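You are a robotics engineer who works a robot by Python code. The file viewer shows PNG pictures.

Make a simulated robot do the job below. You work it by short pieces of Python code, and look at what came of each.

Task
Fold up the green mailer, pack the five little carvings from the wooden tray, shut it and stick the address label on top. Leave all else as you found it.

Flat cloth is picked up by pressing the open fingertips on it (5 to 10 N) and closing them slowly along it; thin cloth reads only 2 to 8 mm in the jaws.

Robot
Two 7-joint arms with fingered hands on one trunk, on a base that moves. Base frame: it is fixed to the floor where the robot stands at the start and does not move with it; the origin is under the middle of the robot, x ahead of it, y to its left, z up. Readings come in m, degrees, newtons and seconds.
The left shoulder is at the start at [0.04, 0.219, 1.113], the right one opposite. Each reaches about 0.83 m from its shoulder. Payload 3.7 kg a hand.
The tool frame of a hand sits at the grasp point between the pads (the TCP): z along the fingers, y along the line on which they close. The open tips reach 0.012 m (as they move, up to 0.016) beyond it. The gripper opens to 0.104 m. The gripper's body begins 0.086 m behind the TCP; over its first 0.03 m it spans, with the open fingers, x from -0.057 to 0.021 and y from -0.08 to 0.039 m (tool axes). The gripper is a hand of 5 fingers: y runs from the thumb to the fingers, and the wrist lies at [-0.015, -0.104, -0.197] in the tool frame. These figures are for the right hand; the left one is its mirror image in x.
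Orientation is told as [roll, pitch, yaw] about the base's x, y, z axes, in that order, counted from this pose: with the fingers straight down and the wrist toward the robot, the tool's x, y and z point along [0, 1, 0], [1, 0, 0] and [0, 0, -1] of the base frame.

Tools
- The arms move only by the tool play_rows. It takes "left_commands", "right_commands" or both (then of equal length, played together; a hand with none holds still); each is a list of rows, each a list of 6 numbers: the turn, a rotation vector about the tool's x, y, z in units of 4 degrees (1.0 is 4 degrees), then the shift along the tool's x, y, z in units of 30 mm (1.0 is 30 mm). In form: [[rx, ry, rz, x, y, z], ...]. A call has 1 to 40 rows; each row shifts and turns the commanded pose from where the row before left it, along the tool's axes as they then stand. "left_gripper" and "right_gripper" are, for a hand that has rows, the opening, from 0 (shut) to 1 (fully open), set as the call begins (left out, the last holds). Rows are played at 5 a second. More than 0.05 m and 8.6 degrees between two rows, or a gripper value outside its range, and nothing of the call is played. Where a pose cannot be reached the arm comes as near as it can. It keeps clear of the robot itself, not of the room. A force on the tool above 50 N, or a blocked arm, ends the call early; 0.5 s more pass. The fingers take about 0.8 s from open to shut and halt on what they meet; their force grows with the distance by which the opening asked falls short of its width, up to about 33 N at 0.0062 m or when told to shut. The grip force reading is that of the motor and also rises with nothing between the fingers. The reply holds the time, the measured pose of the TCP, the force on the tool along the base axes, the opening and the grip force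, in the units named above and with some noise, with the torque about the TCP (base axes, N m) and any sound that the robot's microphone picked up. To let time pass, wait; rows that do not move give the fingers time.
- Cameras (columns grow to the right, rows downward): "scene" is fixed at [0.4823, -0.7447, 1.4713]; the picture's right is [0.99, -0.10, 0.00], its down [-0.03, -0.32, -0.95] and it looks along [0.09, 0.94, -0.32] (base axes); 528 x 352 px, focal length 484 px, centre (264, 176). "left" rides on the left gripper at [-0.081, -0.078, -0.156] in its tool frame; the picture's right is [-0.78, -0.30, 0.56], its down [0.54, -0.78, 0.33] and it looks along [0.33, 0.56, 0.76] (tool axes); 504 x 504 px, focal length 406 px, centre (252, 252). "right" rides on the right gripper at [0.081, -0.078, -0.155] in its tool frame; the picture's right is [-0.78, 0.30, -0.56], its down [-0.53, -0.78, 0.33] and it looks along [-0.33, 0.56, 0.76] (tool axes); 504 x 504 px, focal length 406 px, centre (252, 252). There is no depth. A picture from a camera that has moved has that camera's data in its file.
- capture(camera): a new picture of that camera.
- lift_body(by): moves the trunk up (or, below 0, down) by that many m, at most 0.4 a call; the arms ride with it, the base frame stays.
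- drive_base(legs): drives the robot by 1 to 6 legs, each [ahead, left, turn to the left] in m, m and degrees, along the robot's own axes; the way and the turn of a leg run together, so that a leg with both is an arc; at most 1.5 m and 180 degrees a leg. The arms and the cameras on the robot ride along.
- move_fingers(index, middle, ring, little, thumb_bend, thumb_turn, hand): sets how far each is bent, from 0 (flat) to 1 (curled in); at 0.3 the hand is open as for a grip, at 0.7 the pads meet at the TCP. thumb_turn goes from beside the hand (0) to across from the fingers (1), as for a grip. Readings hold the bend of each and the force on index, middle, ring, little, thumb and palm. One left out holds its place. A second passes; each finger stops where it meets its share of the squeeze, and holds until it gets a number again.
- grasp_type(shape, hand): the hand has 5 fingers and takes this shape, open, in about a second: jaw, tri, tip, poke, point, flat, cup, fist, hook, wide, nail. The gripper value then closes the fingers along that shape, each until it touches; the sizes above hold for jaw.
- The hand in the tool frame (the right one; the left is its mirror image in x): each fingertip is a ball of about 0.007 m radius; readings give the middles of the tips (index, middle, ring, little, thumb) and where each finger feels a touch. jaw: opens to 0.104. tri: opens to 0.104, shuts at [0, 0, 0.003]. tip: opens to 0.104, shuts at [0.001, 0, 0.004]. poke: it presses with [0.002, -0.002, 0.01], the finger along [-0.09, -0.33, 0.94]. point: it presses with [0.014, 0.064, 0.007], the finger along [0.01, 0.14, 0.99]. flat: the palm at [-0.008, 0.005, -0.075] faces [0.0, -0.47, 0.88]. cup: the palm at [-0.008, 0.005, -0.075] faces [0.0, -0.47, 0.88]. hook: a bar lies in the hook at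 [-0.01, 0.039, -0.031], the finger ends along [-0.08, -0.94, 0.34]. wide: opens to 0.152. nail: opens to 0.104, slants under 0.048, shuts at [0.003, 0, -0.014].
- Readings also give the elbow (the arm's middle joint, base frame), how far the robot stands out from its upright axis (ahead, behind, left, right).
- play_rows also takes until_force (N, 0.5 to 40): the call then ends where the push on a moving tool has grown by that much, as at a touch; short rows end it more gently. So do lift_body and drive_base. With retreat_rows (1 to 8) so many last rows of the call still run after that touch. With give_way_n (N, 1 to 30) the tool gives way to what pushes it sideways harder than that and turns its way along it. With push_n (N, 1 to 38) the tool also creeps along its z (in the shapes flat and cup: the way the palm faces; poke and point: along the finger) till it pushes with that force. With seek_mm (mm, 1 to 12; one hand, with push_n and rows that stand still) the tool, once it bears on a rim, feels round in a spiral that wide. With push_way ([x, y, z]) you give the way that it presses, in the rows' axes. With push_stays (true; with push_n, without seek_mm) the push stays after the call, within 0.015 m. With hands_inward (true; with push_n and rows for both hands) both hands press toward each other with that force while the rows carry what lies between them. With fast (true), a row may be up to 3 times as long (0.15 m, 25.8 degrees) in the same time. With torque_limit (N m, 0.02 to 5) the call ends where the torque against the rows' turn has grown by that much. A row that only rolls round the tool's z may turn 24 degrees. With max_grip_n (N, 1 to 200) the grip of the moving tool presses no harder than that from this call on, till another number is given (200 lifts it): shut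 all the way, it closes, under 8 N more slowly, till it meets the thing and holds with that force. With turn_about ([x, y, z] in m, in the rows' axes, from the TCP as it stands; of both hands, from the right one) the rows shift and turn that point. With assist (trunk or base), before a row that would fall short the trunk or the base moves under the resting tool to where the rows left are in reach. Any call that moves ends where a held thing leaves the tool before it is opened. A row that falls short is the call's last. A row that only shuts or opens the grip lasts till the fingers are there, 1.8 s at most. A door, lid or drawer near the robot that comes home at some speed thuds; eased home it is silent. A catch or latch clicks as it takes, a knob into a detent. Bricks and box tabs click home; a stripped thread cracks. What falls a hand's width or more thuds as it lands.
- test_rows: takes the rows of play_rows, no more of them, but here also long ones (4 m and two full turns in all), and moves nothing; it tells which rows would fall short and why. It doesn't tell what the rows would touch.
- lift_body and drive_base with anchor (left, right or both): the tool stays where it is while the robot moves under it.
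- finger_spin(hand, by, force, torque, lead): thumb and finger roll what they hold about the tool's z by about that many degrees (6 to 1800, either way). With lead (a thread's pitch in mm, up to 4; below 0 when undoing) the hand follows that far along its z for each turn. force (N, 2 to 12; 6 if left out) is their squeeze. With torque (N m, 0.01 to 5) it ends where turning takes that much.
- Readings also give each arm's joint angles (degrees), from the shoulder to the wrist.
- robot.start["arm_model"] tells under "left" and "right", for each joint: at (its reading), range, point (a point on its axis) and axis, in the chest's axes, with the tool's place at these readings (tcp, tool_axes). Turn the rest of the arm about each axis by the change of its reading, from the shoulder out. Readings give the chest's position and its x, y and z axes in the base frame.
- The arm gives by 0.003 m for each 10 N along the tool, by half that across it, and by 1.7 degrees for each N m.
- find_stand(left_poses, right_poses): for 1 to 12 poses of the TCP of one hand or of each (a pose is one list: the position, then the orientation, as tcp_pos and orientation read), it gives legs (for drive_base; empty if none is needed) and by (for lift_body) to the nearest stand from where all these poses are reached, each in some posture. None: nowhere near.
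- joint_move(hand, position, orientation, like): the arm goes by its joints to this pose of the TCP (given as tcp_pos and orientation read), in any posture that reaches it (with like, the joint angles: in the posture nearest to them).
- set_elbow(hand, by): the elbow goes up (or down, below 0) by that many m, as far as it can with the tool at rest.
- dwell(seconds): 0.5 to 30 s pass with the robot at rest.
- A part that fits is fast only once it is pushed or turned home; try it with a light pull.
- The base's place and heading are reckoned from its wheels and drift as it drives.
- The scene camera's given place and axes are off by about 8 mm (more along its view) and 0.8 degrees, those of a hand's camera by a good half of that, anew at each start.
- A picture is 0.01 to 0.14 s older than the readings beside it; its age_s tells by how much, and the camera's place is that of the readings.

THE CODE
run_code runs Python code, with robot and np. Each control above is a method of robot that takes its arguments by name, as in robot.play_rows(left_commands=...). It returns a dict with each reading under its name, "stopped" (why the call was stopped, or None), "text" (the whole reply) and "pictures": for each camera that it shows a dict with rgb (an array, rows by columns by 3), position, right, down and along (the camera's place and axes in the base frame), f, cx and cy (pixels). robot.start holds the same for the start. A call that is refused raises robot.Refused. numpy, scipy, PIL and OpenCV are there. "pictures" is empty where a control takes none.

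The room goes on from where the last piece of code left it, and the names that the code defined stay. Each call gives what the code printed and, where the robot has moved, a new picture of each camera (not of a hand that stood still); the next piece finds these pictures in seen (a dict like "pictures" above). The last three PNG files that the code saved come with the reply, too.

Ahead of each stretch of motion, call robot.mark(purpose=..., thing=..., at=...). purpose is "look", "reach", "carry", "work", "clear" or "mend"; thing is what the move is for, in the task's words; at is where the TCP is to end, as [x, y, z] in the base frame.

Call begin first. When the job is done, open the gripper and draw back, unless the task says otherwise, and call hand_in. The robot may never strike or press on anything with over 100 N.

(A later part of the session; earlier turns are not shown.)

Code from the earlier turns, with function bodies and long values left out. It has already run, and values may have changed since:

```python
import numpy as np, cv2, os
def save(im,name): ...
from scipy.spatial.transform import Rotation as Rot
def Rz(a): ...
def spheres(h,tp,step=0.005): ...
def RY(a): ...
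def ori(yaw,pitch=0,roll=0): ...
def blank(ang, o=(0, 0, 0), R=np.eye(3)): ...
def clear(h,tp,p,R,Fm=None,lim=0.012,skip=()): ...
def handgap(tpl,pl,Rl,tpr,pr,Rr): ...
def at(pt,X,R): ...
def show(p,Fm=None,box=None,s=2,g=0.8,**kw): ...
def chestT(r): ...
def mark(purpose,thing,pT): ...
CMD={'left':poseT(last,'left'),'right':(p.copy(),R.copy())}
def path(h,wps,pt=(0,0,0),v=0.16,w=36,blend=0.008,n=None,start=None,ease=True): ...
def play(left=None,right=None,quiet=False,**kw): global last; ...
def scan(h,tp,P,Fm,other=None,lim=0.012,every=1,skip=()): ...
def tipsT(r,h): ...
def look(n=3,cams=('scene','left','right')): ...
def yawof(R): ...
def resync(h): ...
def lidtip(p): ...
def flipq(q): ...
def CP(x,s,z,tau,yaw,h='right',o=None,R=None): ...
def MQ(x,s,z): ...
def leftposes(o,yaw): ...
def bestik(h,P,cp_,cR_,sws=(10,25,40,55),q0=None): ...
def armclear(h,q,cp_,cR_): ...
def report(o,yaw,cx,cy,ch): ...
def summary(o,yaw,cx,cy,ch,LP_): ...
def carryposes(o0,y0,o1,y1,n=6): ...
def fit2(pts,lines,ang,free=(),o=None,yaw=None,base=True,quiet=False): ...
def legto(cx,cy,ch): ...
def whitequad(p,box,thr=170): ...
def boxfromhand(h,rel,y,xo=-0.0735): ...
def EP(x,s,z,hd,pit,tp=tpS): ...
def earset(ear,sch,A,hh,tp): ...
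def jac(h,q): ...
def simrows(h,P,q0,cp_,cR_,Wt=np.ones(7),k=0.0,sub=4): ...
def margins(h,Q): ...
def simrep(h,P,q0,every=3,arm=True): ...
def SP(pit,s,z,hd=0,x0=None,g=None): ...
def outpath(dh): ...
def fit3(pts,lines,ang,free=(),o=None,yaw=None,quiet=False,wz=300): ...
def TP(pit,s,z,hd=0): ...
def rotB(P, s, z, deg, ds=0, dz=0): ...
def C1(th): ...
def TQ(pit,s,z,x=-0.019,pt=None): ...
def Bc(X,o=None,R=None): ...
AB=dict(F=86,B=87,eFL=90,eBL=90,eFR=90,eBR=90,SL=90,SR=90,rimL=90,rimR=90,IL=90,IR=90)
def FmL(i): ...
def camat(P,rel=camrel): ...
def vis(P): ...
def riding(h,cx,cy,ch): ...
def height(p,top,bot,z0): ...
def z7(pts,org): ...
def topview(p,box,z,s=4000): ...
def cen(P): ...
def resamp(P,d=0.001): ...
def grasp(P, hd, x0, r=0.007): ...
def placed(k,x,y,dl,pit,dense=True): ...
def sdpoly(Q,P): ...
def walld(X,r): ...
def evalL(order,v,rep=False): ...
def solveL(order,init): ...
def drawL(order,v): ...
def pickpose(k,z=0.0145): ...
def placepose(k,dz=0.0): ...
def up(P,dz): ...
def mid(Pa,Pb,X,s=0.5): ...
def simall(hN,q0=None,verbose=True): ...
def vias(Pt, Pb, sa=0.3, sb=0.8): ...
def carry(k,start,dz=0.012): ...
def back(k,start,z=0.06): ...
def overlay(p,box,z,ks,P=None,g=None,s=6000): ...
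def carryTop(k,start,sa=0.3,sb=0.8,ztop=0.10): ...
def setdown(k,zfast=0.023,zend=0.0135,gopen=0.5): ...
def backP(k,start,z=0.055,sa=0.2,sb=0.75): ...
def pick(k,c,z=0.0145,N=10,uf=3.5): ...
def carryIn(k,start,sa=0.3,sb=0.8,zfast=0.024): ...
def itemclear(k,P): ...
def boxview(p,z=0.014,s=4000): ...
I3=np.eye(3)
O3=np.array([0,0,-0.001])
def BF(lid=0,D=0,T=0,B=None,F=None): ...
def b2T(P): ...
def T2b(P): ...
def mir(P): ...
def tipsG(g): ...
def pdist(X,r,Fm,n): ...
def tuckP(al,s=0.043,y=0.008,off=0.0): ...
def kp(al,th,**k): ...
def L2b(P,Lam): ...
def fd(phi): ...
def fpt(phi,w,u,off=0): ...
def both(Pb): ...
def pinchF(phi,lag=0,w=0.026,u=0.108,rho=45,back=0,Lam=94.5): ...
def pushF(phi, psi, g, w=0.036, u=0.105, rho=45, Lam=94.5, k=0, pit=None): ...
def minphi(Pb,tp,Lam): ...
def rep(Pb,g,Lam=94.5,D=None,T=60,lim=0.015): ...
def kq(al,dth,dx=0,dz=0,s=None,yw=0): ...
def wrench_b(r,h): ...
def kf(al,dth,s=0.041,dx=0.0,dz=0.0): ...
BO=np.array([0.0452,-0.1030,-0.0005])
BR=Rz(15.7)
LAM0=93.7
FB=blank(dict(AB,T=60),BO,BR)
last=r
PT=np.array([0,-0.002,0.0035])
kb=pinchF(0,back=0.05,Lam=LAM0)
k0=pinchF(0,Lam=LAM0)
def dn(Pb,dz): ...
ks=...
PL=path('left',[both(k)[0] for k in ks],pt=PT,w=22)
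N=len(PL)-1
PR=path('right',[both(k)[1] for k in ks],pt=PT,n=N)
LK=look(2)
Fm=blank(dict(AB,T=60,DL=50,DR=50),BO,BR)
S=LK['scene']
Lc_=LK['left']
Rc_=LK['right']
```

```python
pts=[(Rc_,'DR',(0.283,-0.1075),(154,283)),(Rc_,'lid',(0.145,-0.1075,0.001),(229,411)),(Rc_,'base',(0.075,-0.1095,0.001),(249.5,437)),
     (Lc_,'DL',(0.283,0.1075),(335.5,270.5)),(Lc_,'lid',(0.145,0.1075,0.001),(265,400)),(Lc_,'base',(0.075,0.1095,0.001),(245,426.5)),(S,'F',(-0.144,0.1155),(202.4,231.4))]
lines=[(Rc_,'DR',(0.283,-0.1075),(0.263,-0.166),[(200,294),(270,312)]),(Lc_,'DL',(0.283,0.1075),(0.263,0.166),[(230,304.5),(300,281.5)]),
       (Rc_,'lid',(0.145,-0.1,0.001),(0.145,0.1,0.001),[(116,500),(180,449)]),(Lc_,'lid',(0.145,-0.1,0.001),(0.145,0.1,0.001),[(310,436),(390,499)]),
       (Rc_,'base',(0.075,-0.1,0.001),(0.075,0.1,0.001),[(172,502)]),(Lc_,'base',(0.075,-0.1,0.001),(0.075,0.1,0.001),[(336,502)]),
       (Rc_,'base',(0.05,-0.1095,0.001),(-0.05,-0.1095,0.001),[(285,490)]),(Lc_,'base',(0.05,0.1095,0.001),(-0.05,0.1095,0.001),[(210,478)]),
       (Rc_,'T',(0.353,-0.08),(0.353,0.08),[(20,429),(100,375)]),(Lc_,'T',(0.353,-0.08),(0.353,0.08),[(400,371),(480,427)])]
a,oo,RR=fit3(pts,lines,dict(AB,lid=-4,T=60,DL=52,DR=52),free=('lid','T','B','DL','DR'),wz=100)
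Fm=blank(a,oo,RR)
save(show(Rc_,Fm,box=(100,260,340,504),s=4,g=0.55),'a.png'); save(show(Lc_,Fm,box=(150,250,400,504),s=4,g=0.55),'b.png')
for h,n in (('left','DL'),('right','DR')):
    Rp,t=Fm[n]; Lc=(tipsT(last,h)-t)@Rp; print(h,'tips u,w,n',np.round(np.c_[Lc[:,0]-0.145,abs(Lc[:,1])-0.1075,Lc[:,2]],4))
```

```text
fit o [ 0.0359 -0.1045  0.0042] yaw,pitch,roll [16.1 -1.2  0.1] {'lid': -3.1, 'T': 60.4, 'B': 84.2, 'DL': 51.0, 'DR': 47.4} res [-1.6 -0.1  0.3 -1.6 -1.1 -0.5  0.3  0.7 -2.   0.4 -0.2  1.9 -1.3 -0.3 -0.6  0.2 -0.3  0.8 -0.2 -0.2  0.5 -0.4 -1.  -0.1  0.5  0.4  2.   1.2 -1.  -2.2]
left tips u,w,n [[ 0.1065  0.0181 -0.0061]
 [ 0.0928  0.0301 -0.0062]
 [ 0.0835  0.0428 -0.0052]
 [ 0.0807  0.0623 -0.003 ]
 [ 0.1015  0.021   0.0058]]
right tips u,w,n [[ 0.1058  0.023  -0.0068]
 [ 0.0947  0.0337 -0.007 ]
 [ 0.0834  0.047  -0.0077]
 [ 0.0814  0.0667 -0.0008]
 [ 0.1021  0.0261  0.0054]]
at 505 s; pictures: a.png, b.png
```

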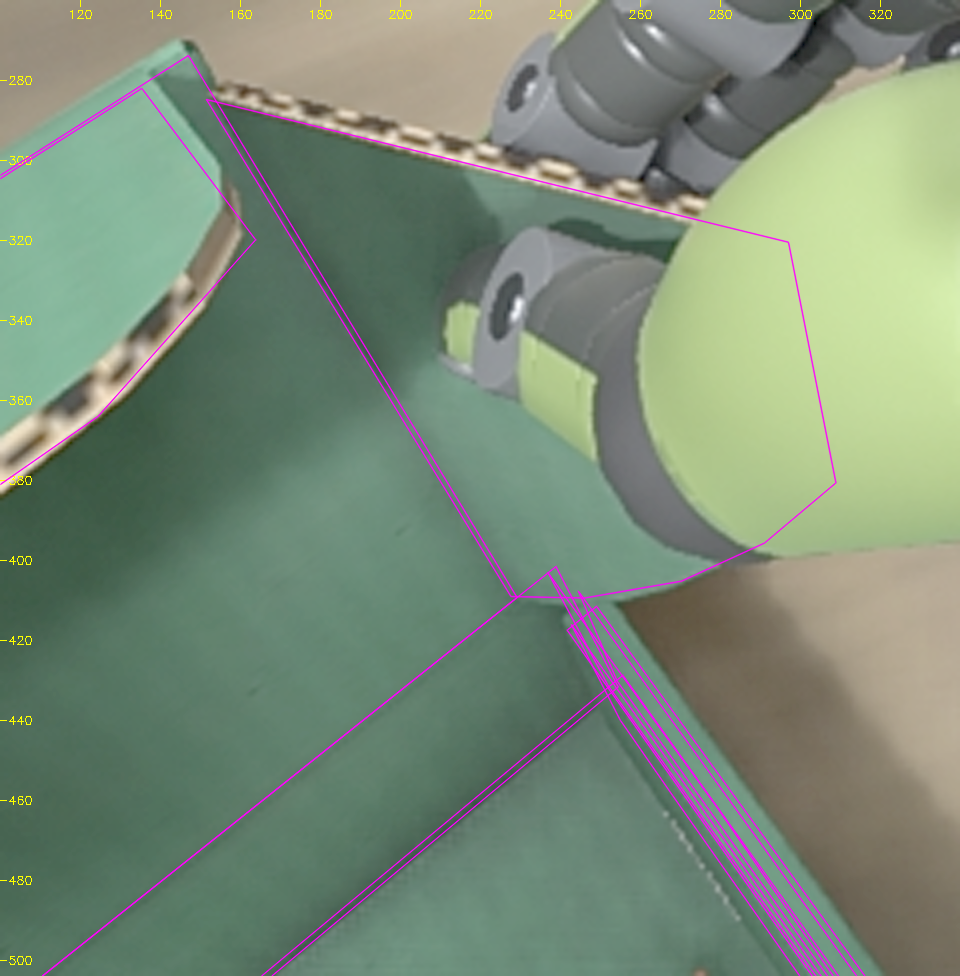

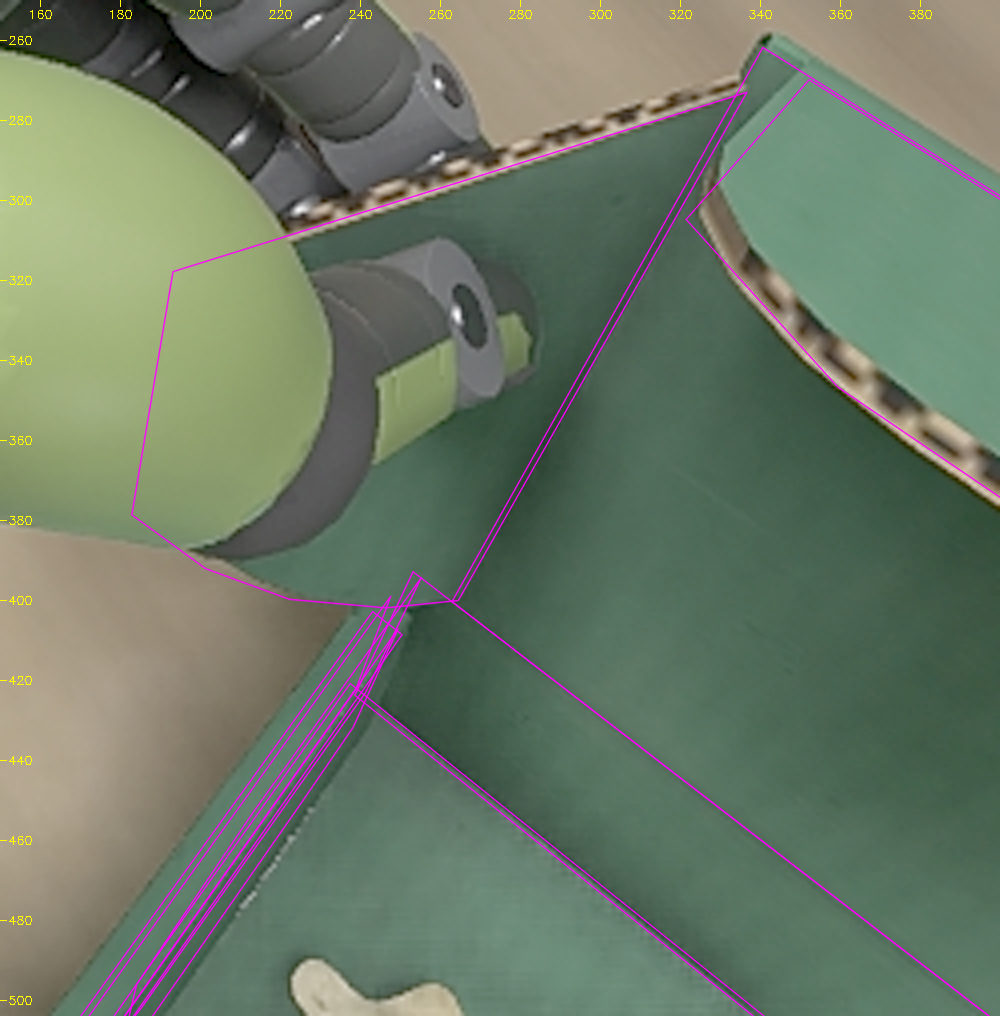

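```python
BO=np.array([oo[0],oo[1],-0.0005]); BR=Rz(yawof(RR)); AB['B']=84.6
Rp,t=Fm['lid']; HG=T2b((t+Rp@np.array([0.145,0,0]),I3))[0]; ul=BR.T@Rp[:,0]; LAM0=np.degrees(np.arctan2(ul[2],-ul[0])); print(HG,LAM0)
HG[1]=0
def BFh(Lam,DL,DR=None,T=60):
    # box-frame panels with the lid hinge at HG
    a=dict(AB); a.update(lid=180-AB['B']-Lam,DL=DL,DR=DL if DR is None else DR,T=T); F_=blank(a,O3,I3)
    Rp,t=F_['lid']; d=HG-(t+Rp@np.array([0.145,0,0]))
    for n in ('lid','T','DL','DR'): F_[n]=(F_[n][0],F_[n][1]+d)
    return F_
def toTF(F_): return {n:(BR@Rp,b2T((t,I3))[0]) for n,(Rp,t) in F_.items()}
def aboutcrease(Pb,side,dphi,dpsi):
    c=L2b((np.array([0,0.1075*side,0.]),I3),LAM0)[0]; ax=RY(LAM0-90)[:,2]*side
    Q=Rot.from_rotvec(ax*np.radians(dphi)).as_matrix(); Q2=Rot.from_rotvec(ax*np.radians(dpsi)).as_matrix()
    X=Pb[0]+Pb[1]@PT; return at(PT,c+Q@(X-c),Q2@Pb[1])
EL=aboutcrease(T2b(CMD['left']),1,16,8); ER=aboutcrease(T2b(CMD['right']),-1,16,8)
cp,cR=chestT(last)
G=0.6
def pushG(phi,psi,rho,w,u=0.104,off=0.0,Lam=None,pit=None):
    Lam=LAM0 if Lam is None else Lam
    X=L2b((fpt(phi,w,u,0.0075+off),I3),Lam)[0]; R=RY(0 if pit is None else pit)@ori(psi,0,rho); return at(tipsG(G)[0],X,R)
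def rep2(Pb,D,Lam=None,g=G,lim=0.015):
    Lam=LAM0 if Lam is None else Lam; tp=tipsG(g); F_=BFh(Lam,D); sp,nm=spheres('right',tp); X=Pb[0]+sp[:,:3]@Pb[1].T; d,Lc=pdist(X,sp[:,3],F_,'DR')
    o={str(k):round(d[nm==k].min()*1000,1) for k in ('index','middle','ring','thumb','palm')}; L_,R_=both(Pb)
    print(D,o,'|',clear('right',tp,*R_,toTF(F_),lim,('DR',)),'| gap',handgap(tp*[-1,1,1],*L_,tp,*R_)[0])
rep2(ER,62,g=0.02); rep2(ER,31)
KP=[pushG(31,-35,38,0.038,off=0.012),pushG(31,-12,28,0.047,off=0.004),pushG(45,-8,25,0.0455),pushG(60,-6,23,0.0435),pushG(75,-4,22,0.0415),pushG(90,-2,22,0.0395),pushG(105,0,22,0.0375)]
for k,D in zip(KP,(31,31,45,60,75,90,105)): rep2(k,D)
KD=[pushG(97,0,22,0.038,Lam=L_,pit=p_) for L_,p_ in ((LAM0,0),(80,-6),(65,-12),(50,-18),(38,-22),(30,-24))]
for k,L_ in zip(KD,(LAM0,80,65,50,38,30)): rep2(k,97,L_)
print('left'); simrep('left',[CMD['left'],b2T(EL)]+[both(k)[0] for k in KP+KD],last['left_joint angles'],every=1)
print('right'); _=simrep('right',[CMD['right'],b2T(ER)]+[both(k)[1] for k in KP+KD],last['right_joint angles'],every=1)
```

```text
[ 0.0815 -0.0002  0.0741] 97.63728901594973
62 {'index': np.float64(2.0), 'middle': np.float64(2.4), 'ring': np.float64(3.7), 'thumb': np.float64(-1.6), 'palm': np.float64(41.5)} |  | gap 98
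31 {'index': np.float64(9.7), 'middle': np.float64(9.4), 'ring': np.float64(3.9), 'thumb': np.float64(36.9), 'palm': np.float64(44.0)} |  | gap 98
31 {'index': np.float64(11.5), 'middle': np.float64(11.8), 'ring': np.float64(13.8), 'thumb': np.float64(46.7), 'palm': np.float64(46.6)} |  | gap 183
31 {'index': np.float64(3.5), 'middle': np.float64(9.5), 'ring': np.float64(21.6), 'thumb': np.float64(52.2), 'palm': np.float64(55.9)} |  | gap 231
45 {'index': np.float64(-0.5), 'middle': np.float64(9.5), 'ring': np.float64(22.7), 'thumb': np.float64(53.1), 'palm': np.float64(56.5)} |  | gap 212
60 {'index': np.float64(-0.5), 'middle': np.float64(12.6), 'ring': np.float64(27.1), 'thumb': np.float64(50.9), 'palm': np.float64(57.4)} |  | gap 189
75 {'index': np.float64(-0.5), 'middle': np.float64(14.6), 'ring': np.float64(31.0), 'thumb': np.float64(49.8), 'palm': np.float64(59.1)} |  | gap 170
90 {'index': np.float64(-0.5), 'middle': np.float64(15.3), 'ring': np.float64(32.2), 'thumb': np.float64(50.2), 'palm': np.float64(60.7)} |  | gap 158
105 {'index': np.float64(-0.5), 'middle': np.float64(14.5), 'ring': np.float64(30.5), 'thumb': np.float64(52.6), 'palm': np.float64(61.1)} | T:index 15 | gap 147
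97 {'index': np.float64(-0.5), 'middle': np.float64(15.0), 'ring': np.float64(31.6), 'thumb': np.float64(50.8), 'palm': np.float64(61.0)} |  | gap 157
97 {'index': np.float64(-0.5), 'middle': np.float64(15.2), 'ring': np.float64(31.9), 'thumb': np.float64(49.1), 'palm': np.float64(58.4)} |  | gap 157
97 {'index': np.float64(-0.5), 'middle': np.float64(15.3), 'ring': np.float64(32.0), 'thumb': np.float64(47.8), 'palm': np.float64(54.5)} |  | gap 157
97 {'index': np.float64(-0.5), 'middle': np.float64(15.4), 'ring': np.float64(32.2), 'thumb': np.float64(47.0), 'palm': np.float64(49.0)} |  | gap 157
97 {'index': np.float64(-0.5), 'middle': np.float64(15.5), 'ring': np.float64(32.3), 'thumb': np.float64(46.7), 'palm': np.float64(43.8)} | F:thumb 10 lid:index 13 eFR:thumb 11 SR:thumb 13 | gap 157
97 {'index': np.float64(-0.5), 'middle': np.float64(15.6), 'ring': np.float64(32.4), 'thumb': np.float64(46.9), 'palm': np.float64(40.3)} | F:thumb 10 lid:index 11 eFR:thumb 10 SR:middle 12 rimR:middle 12 IR:middle 15 | gap 157
left
   0 [48, 31, -36, 100, 16, -82, 102] m 32 err 8 ('parts', 190, array([-0.34,  0.09,  0.19]))
   1 [49, 27, -38, 99, 8, -90, 109] m 25 err 0 ('parts', 199, array([-0.32,  0.07,  0.19]))
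   2 [47, 40, -35, 100, 34, -72, 83] m 43 err 0 ('parts', 175, array([-0.37,  0.12,  0.2 ]))
   3 [53, 45, -37, 92, 57, -69, 50] m 46 err 0 ('parts', 187, array([-0.38,  0.14,  0.24]))
   4 [54, 45, -38, 94, 58, -71, 47] m 44 err 0 ('parts', 190, array([-0.38,  0.14,  0.24]))
   5 [55, 45, -39, 96, 58, -73, 47] m 42 err 0 ('parts', 192, array([-0.37,  0.14,  0.24]))
   6 [55, 45, -39, 96, 58, -74, 46] m 41 err 0 ('parts', 193, array([-0.37,  0.14,  0.24]))
   7 [56, 44, -40, 96, 59, -74, 44] m 41 err 0 ('parts', 194, array([-0.37,  0.14,  0.24]))
   8 [56, 43, -40, 95, 59, -74, 43] m 41 err 0 ('parts', 195, array([-0.36,  0.14,  0.24]))
   9 [56, 43, -40, 95, 60, -73, 42] m 42 err 0 ('parts', 195, array([-0.36,  0.14,  0.24]))
   10 [47, 50, -38, 107, 55, -66, 47] m 37 err 0 ('parts', 176, array([-0.41,  0.15,  0.23]))
   11 [37, 54, -36, 115, 47, -57, 51] m 29 err 0 ('parts', 164, array([-0.45,  0.16,  0.22]))
   12 [27, 56, -35, 120, 35, -48, 56] m 24 err 0 ('parts', 155, array([-0.48,  0.15,  0.21]))
   13 [19, 56, -33, 120, 25, -41, 59] m 24 err 0 ('parts', 149, array([-0.5 ,  0.15,  0.19]))
   14 [14, 55, -32, 120, 20, -38, 60] m 24 err 0 ('parts', 146, array([-0.51,  0.14,  0.18]))
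   14 [14, 55, -32, 120, 20, -38, 60] m 24 err 0 ('parts', 146, array([-0.51,  0.14,  0.18]))
right
   0 [52, 9, -44, 92, -1, -93, 109] m 22 err 6 ('table', 124, array([-0.12, -0.5 ,  0.18]))
   1 [53, 4, -46, 88, -7, -99, 115] m 16 err 0 ('table', 127, array([-0.12, -0.47,  0.18]))
   2 [51, 16, -42, 98, 14, -85, 93] m 30 err 0 ('table', 124, array([-0.12, -0.54,  0.18]))
   3 [55, 24, -42, 95, 36, -80, 66] m 35 err 0 ('table', 152, array([-0.1 , -0.58,  0.21]))
   4 [57, 24, -43, 96, 38, -82, 63] m 33 err 0 ('table', 157, array([-0.1 , -0.58,  0.21]))
   5 [58, 23, -44, 97, 38, -84, 62] m 31 err 0 ('table', 160, array([-0.1 , -0.57,  0.22]))
   6 [58, 22, -45, 97, 39, -84, 61] m 31 err 0 ('table', 162, array([-0.09, -0.57,  0.22]))
   7 [59, 21, -45, 96, 40, -83, 60] m 32 err 0 ('table', 163, array([-0.09, -0.56,  0.22]))
   8 [59, 20, -46, 94, 40, -82, 58] m 33 err 0 ('table', 165, array([-0.09, -0.56,  0.22]))
   9 [59, 21, -45, 95, 41, -82, 57] m 33 err 0 ('table', 164, array([-0.09, -0.56,  0.22]))
   10 [52, 25, -47, 107, 33, -80, 62] m 35 err 0 ('table', 139, array([-0.11, -0.59,  0.2 ]))
   11 [46, 28, -49, 115, 24, -76, 66] m 29 err 0 ('table', 118, array([-0.13, -0.61,  0.17]))
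   12 [38, 30, -52, 119, 12, -70, 69] m 25 err 0 ('table', 103, array([-0.16, -0.63,  0.15]))
   13 [33, 31, -53, 120, 3, -65, 71] m 24 err 0 ('table', 97, array([-0.18, -0.64,  0.14]))
   14 [30, 32, -54, 119, -3, -61, 73] m 25 err 0 ('table', 97, array([-0.19, -0.64,  0.13]))
   14 [30, 32, -54, 119, -3, -61, 73] m 25 err 0 ('table', 97, array([-0.19, -0.64,  0.13]))
at 505 s; pictures: none, as the robot has not moved
```

```python
HG[2]=0.0712
KP=[pushG(31,-35,38,0.038,off=0.014),pushG(31,-12,28,0.047,off=0.006)]
PL=path('left',[b2T(EL)],pt=PT,n=4); PR=path('right',[b2T(ER)],pt=PT,n=4)
mark('work','dust flaps of the green mailer',PR[-1][0])
r=play(left=PL,right=PR)
for h in ('left','right'): print(h,wrench_b(last,h))
resync('left'); resync('right')
def hold_then(h,ks,n,nh=2):
    return [CMD[h]]*nh+path(h,ks,pt=tipsG(G)[0]*([-1,1,1] if h=='left' else 1),n=n)
PL=hold_then('left',[both(k)[0] for k in KP],10); PR=hold_then('right',[both(k)[1] for k in KP],10)
Ft=toTF(BFh(LAM0,33)); scan('right',tipsG(G),PR,Ft,lim=0.008); scan('left',tipsG(G)*[-1,1,1],PL,Ft,lim=0.008)
mark('reach','dust flaps of the green mailer',PR[-1][0])
r=play(left=PL,right=PR,left_gripper=G,right_gripper=G)
LK=look(2); Fm=Ft
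save(show(LK['right'],Fm,s=2,g=0.6),'a.png'); save(show(LK['left'],Fm,s=2,g=0.6),'b.png'); save(show(LK['scene'],Fm,box=(180,110,380,310),s=5),'c.png')
```

```text
t 506.6 stopped: None
  left T [0.0737 0.0317 0.1803] [-41.8   1.5  77.4] F [ 0.2 -1.6  3.5] w 0.0 gf 33.1 ff [13.9, 9.8, 7.6, 0.0, 33.6, 0.0] q [49, 27, -38, 100, 8, -90, 108] elb [-0.33  0.07  0.18]
  right T [ 0.1381 -0.2047  0.1809] [ 41.6   0.7 -46.1] F [0.2 0.9 2.7] w 0.0 gf 32.7 ff [16.9, 8.5, 7.5, 0.0, 33.0, 0.1] q [53, 4, -46, 90, -8, -100, 114] elb [-0.13 -0.47  0.18]
  > left_touch: [[-0.0046, 0.0012, 0.0029], [0.0128, -0.0001, 0.0033], [0.0283, -0.0008, -0.0003], -, [0.0007, -0.0025, 0.0032]]
  > right_touch: [[0.0066, 0.0021, 0.0041], [-0.0104, 0.0011, 0.0025], [-0.0269, 0.0017, -0.0006], -, [-0.0001, -0.0009, 0.0028]]
  > left joints allow a turn about the tool's z of: [360.0, -90.0]
  > right joints allow a turn about the tool's z of: [60.0, -360.0]
  off plan left [0.7 0.3 1.9] 0.5
  off plan right [ 0.3 -1.8  2.4] 0.6
left (array([-0.2389, -1.5978,  3.5   ]), array([ 0.131 , -0.0534, -0.18  ]), array([0.0742, 0.1203, 0.1798]))
right (array([0.4541, 0.777 , 2.7   ]), array([-0.126 , -0.0769,  0.15  ]), array([ 0.0703, -0.1247,  0.1804]))
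   row 0 DR:ring 7 
   row 1 DR:ring 7 
   row 2 DR:ring 7 
   row 3 DR:ring 8 
   row 11 DR:index 8 
   row 12 DR:index 7 
   row 0 DL:ring 7 
   row 1 DL:ring 7 
   row 2 DL:ring 7 
   row 3 DL:ring 8 
   row 11 DL:index 8 
   row 12 DL:index 7 
t 510.7 stopped: None
  left T [0.033  0.053  0.1759] [-28.    0.3  28.4] F [-0.2  0.  -0.7] w 0.0617 gf 0.0 ff [0.0, 0.1, 0.1, 0.0, 0.0, 0.0] q [53, 44, -36, 93, 56, -70, 51] elb [-0.38  0.14  0.23]
  right T [ 0.1217 -0.2391  0.1753] [28.   0.4  4.1] F [ 0.6 -0.7 -0.2] w 0.0627 gf 0.1 ff [0.0, 0.0, 0.0, 0.0, 0.1, 0.0] q [55, 24, -41, 95, 36, -80, 66] elb [-0.1  -0.58  0.2 ]
  > left joints allow a turn about the tool's z of: [110.0, -120.0]
  > right joints allow a turn about the tool's z of: [110.0, -130.0]
  off plan left [-2.3 -2.5 -1.2] 0.4
  off plan right [ 0.9  0.9 -1.8] 0.4
at 511 s; pictures: scene, right, left, a.png, b.png, c.png
```

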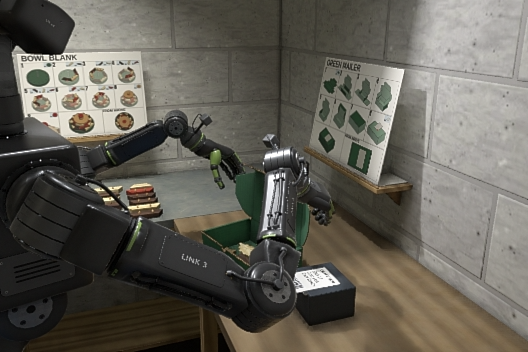

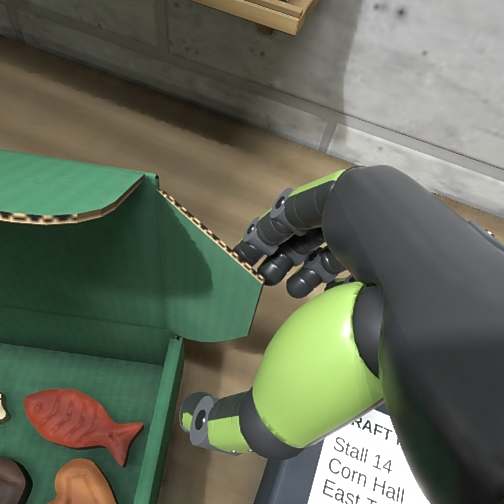

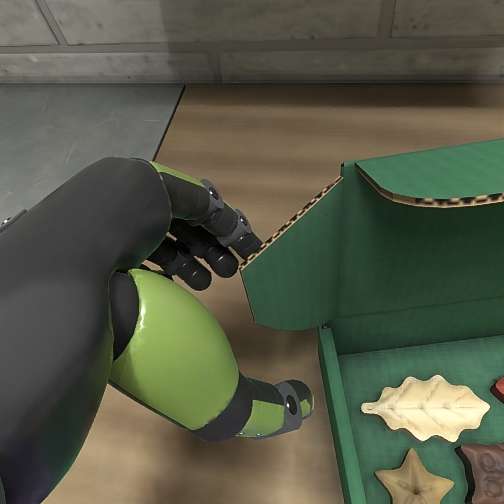

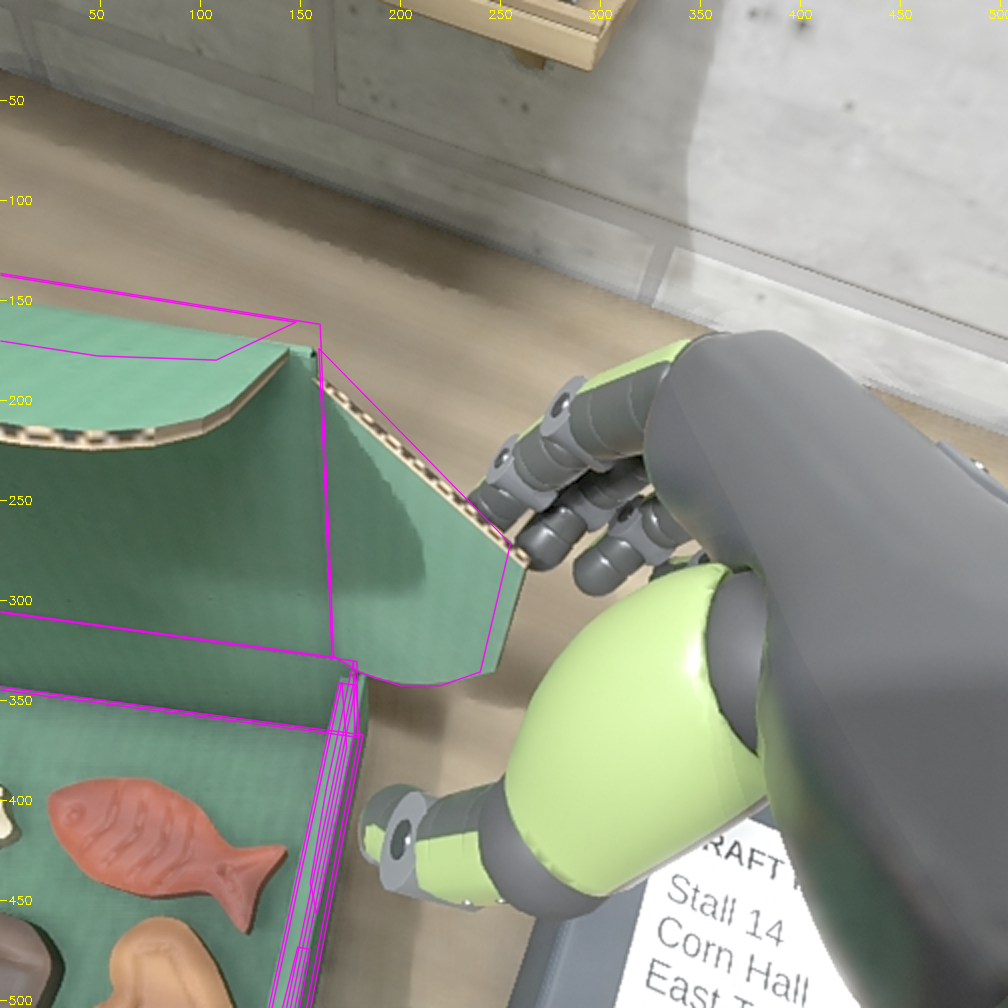

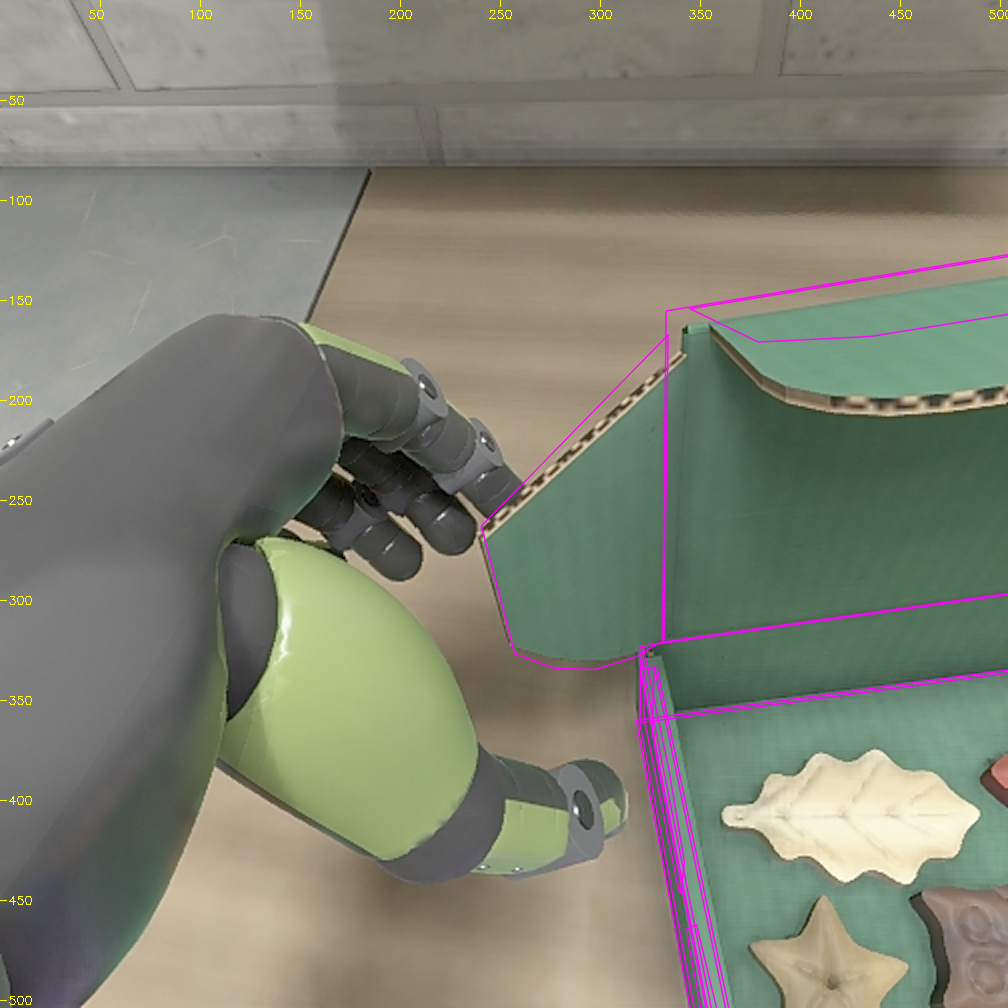

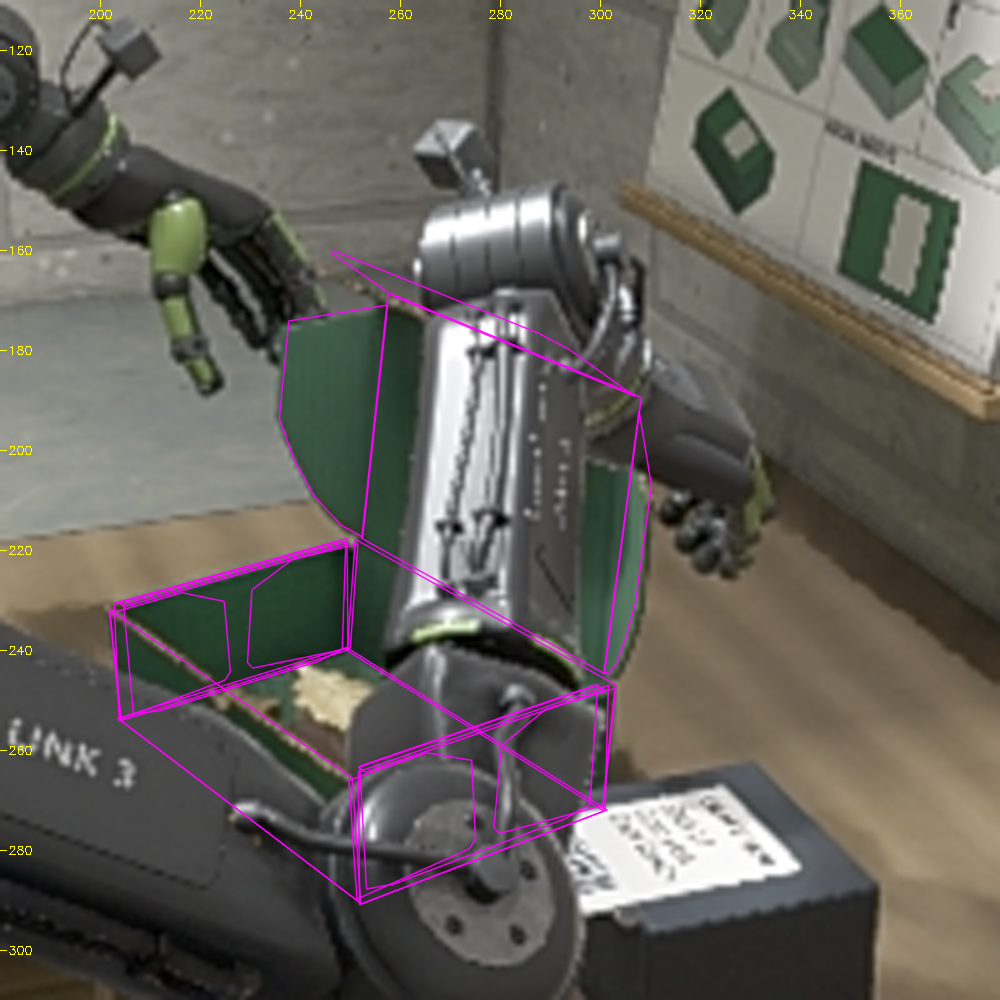

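```python
S=LK['scene']; Lc_=LK['left']; Rc_=LK['right']
save(show(Rc_,None,box=(90,160,290,400),s=5,g=0.55),'a.png'); save(show(Lc_,None,box=(220,150,420,390),s=5,g=0.55),'b.png')
```

```text
at 511 s; pictures: a.png, b.png
```

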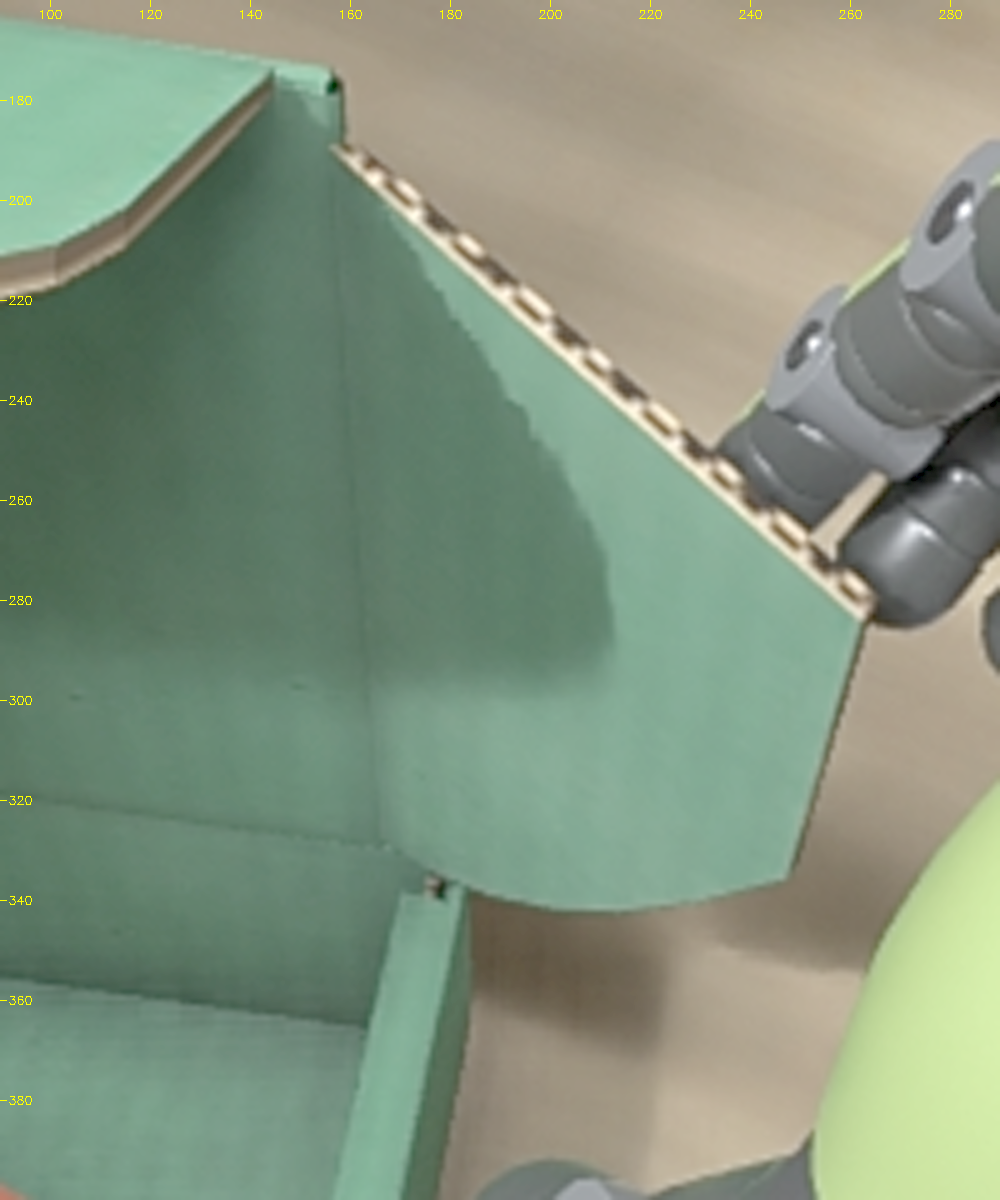

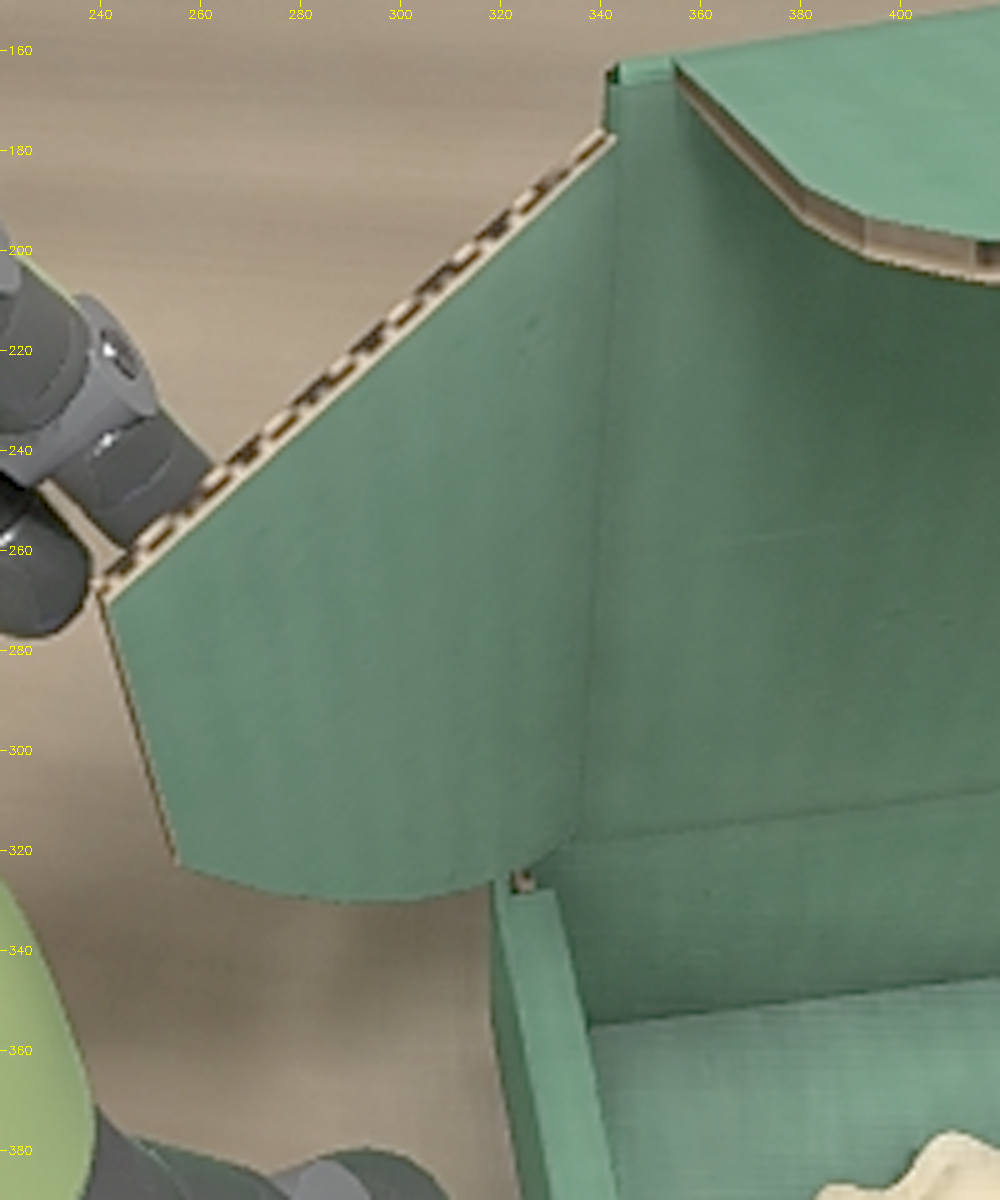

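```python
pts=[(Rc_,'DR',(0.283,-0.1075),(157.5,189)),(Rc_,'DR',(0.263,-0.166),(263.5,282.5)),(Rc_,'DR',(0.205,-0.166),(248,335)),(Rc_,'lid',(0.145,-0.1075,0.001),(166,329.5)),
     (Lc_,'DL',(0.283,0.1075),(341.5,176.5)),(Lc_,'DL',(0.263,0.166),(240.3,268.5)),(Lc_,'DL',(0.205,0.166),(255.5,322)),(Lc_,'lid',(0.145,0.1075,0.001),(336,318)),(S,'F',(-0.144,0.1155),(202.6,231.6))]
lines=[(Rc_,'lid',(0.145,-0.1,0.001),(0.145,0.1,0.001),[(100,320)]),(Lc_,'lid',(0.145,-0.1,0.001),(0.145,0.1,0.001),[(418,307.5)]),
       (Rc_,'base',(0.075,-0.1,0.001),(0.075,0.1,0.001),[(92,356),(160,364.5)]),(Lc_,'base',(0.075,-0.1,0.001),(0.075,0.1,0.001),[(340,355),(418,345)]),
       (Rc_,'base',(0.05,-0.1095,0.0715),(-0.05,-0.1095,0.0715),[(169,341),(157,398),(133,500)]),(Lc_,'base',(0.05,0.1095,0.0715),(-0.05,0.1095,0.0715),[(331,330),(343.5,388),(364,500)]),
       (Rc_,'T',(0.353,-0.08),(0.353,0.08),[(10,216),(50,219)]),(Lc_,'T',(0.353,-0.08),(0.353,0.08),[(440,204),(490,200)])]
a,oo,RR=fit3(pts,lines,dict(AB,lid=-2,T=60,DL=30,DR=30),free=('lid','T','B','DL','DR'),wz=1000)
Fm=blank(a,oo,RR)
save(show(Rc_,Fm,s=2,g=0.55),'a.png'); save(show(Lc_,Fm,s=2,g=0.55),'b.png')
for h,n in (('left','DL'),('right','DR')):
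    Rp,t=Fm[n]; Lc=(tipsT(last,h)-t)@Rp; print(h,'tips u,w,n',np.round(np.c_[Lc[:,0]-0.145,abs(Lc[:,1])-0.1075,Lc[:,2]],4)[:3]); print(np.array(last[h+'_fingertips'])[0],tipsG(G)[0])
Rp,t=Fm['lid']; print(T2b((t+Rp@np.array([0.145,0,0]),I3))[0],T2b((t+Rp@np.array([0.29,0,0]),I3))[0])
```

```text
fit o [ 0.0371 -0.1048 -0.0001] yaw,pitch,roll [15.6 -2.  -0. ] {'lid': 1.0, 'T': 61.5, 'B': 83.4, 'DL': 28.7, 'DR': 27.1} res [ 2.2 -0.2  1.  -0.8  0.3  2.   2.8 -0.4 -2.3  0.5 -2.  -0.2 -0.8  2.6 -3.4  0.3 -1.   1.2 -0.9 -0.5 -0.8  0.2 -0.   0.1 -0.4 -1.1 -0.   1.5  0.8  2.5 -0.3
  2.5  0.3 -2.6]
left tips u,w,n [[ 0.1029  0.0467 -0.0131]
 [ 0.0956  0.0598 -0.0192]
 [ 0.0909  0.0755 -0.0234]]
[-0.0057  0.038   0.0042] [0.006  0.0382 0.004 ]
right tips u,w,n [[ 0.1035  0.0411 -0.0172]
 [ 0.0949  0.0561 -0.0215]
 [ 0.0898  0.0713 -0.0281]]
[0.0069 0.0383 0.0039] [0.006  0.0382 0.004 ]
[ 0.0826 -0.0014  0.0708] [ 0.0917 -0.0015  0.2155]
at 511 s; pictures: a.png, b.png
```

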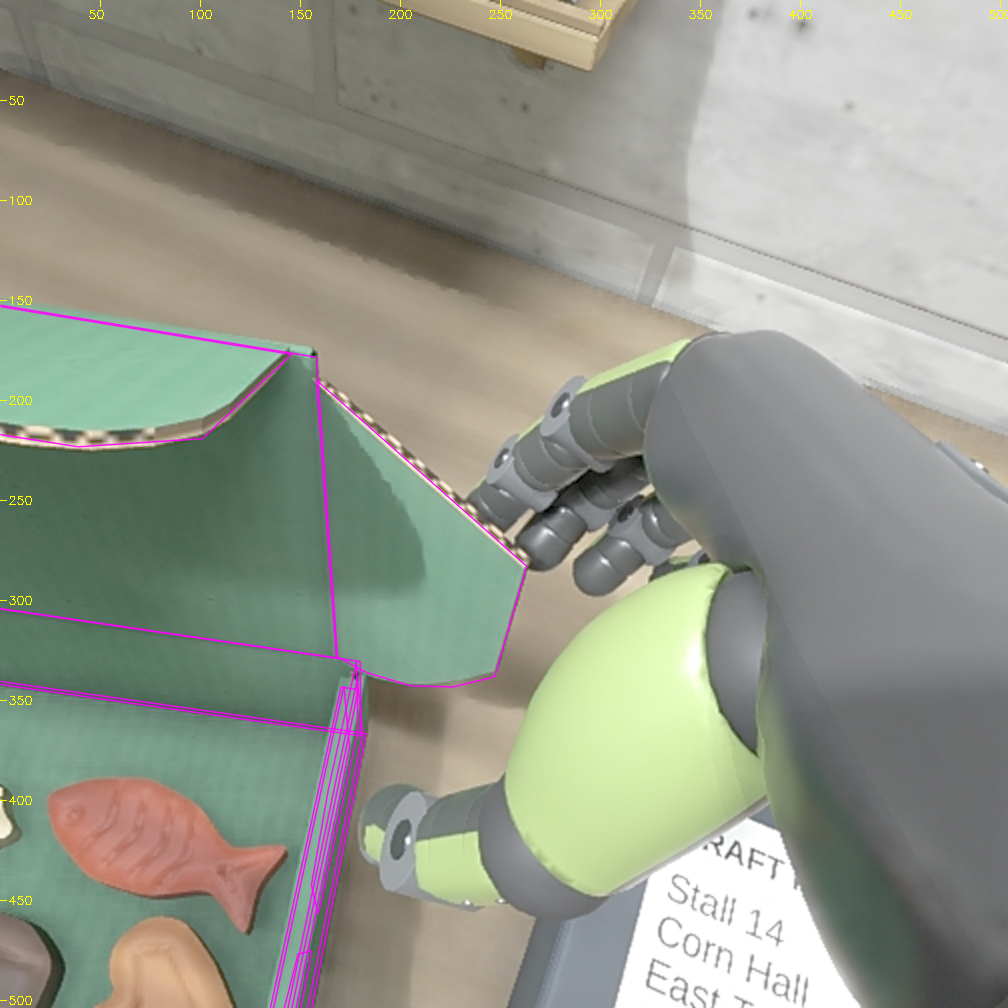

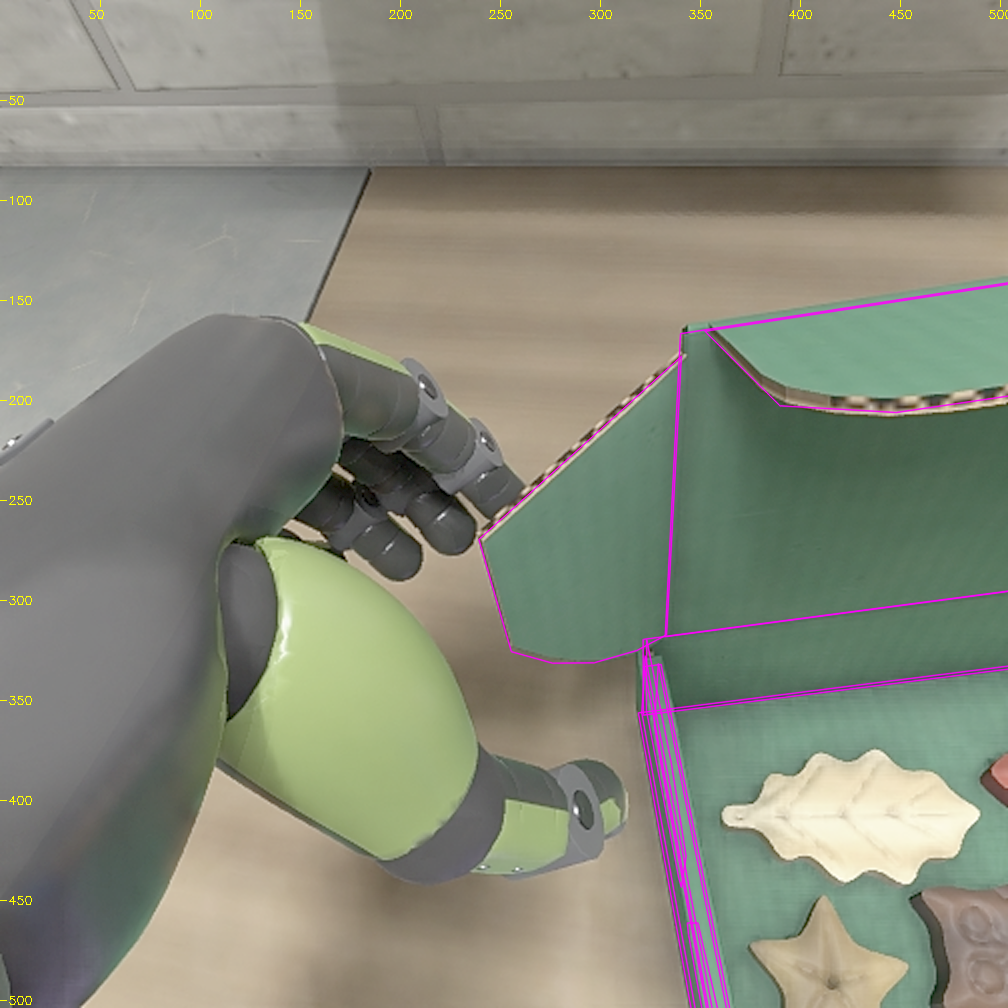

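```python
hT=t+Rp@np.array([0.145,0,0]); BO=np.array([0.0371,-0.1048,-0.0005]); BR=Rz(15.7); HG=T2b((hT,I3))[0]; print(HG); HG[1]=0; LAM0=93.8
resync('left'); resync('right'); IL_=tipsG(G)[0]*[-1,1,1]; IR_=tipsG(G)[0]
KP=[pushG(28,-11,27,0.046,off=0.002),pushG(45,-8,25,0.0445,u=0.1035),pushG(60,-6,23,0.0425,u=0.103),pushG(75,-4,22,0.0405,u=0.1025),pushG(90,-2,22,0.0385,u=0.1025),pushG(104,0,22,0.037,u=0.1025)]
PL=path('left',[both(k)[0] for k in KP],pt=IL_,n=14,blend=0.003); PR=path('right',[both(k)[1] for k in KP],pt=IR_,n=14,blend=0.003)
mark('work','dust flaps of the green mailer',PR[-1][0])
r=play(left=PL,right=PR)
for h in ('left','right'): print(h,wrench_b(last,h),last[h+'_fingertips'][0])
LK=look(2); Fm=toTF(BFh(LAM0,100))
save(show(LK['right'],Fm,s=2,g=0.6),'a.png'); save(show(LK['left'],Fm,s=2,g=0.6),'b.png'); save(show(LK['scene'],Fm,box=(180,110,380,310),s=5),'c.png')
```

```text
[ 0.0815 -0.0001  0.0708]
t 513.9 stopped: None
  left T [0.0206 0.0087 0.1779] [-21.9   0.1  15.6] F [-0.   1.  -0.6] w 0.062 gf 0.0 ff [0.6, 0.1, 0.0, 0.0, 0.0, 0.1] q [56, 43, -41, 96, 60, -73, 43] elb [-0.37  0.14  0.24]
  right T [ 0.078  -0.2091  0.177 ] [21.9  0.2 15.4] F [-0.  -0.2  0. ] w 0.0619 gf 0.1 ff [0.0, 0.0, 0.0, 0.0, 0.0, 0.0] q [58, 21, -45, 97, 40, -84, 59] elb [-0.1  -0.56  0.21]
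  > left_touch: [[-0.0071, 0.0325, 0.0039], -, -, -, -]
  > left joints allow a turn about the tool's z of: [110.0, -130.0]
  > right joints allow a turn about the tool's z of: [120.0, -130.0]
  off plan left [2.1 1.4 0.4] 0.2
  off plan right [-1.6  1.  -0.5] 0.3
left (array([ 0.2376,  1.0166, -0.6   ]), array([ 0.0112,  0.0397, -0.03  ]), array([0.0149, 0.1137, 0.1774])) [-0.0061, 0.0385, 0.0042]
right (array([-0.0996, -0.1735,  0.    ]), array([0.0149, 0.026 , 0.    ]), array([ 0.0112, -0.1115,  0.1765])) [0.0069, 0.0383, 0.0039]
at 514 s; pictures: scene, right, left, a.png, b.png, c.png
```

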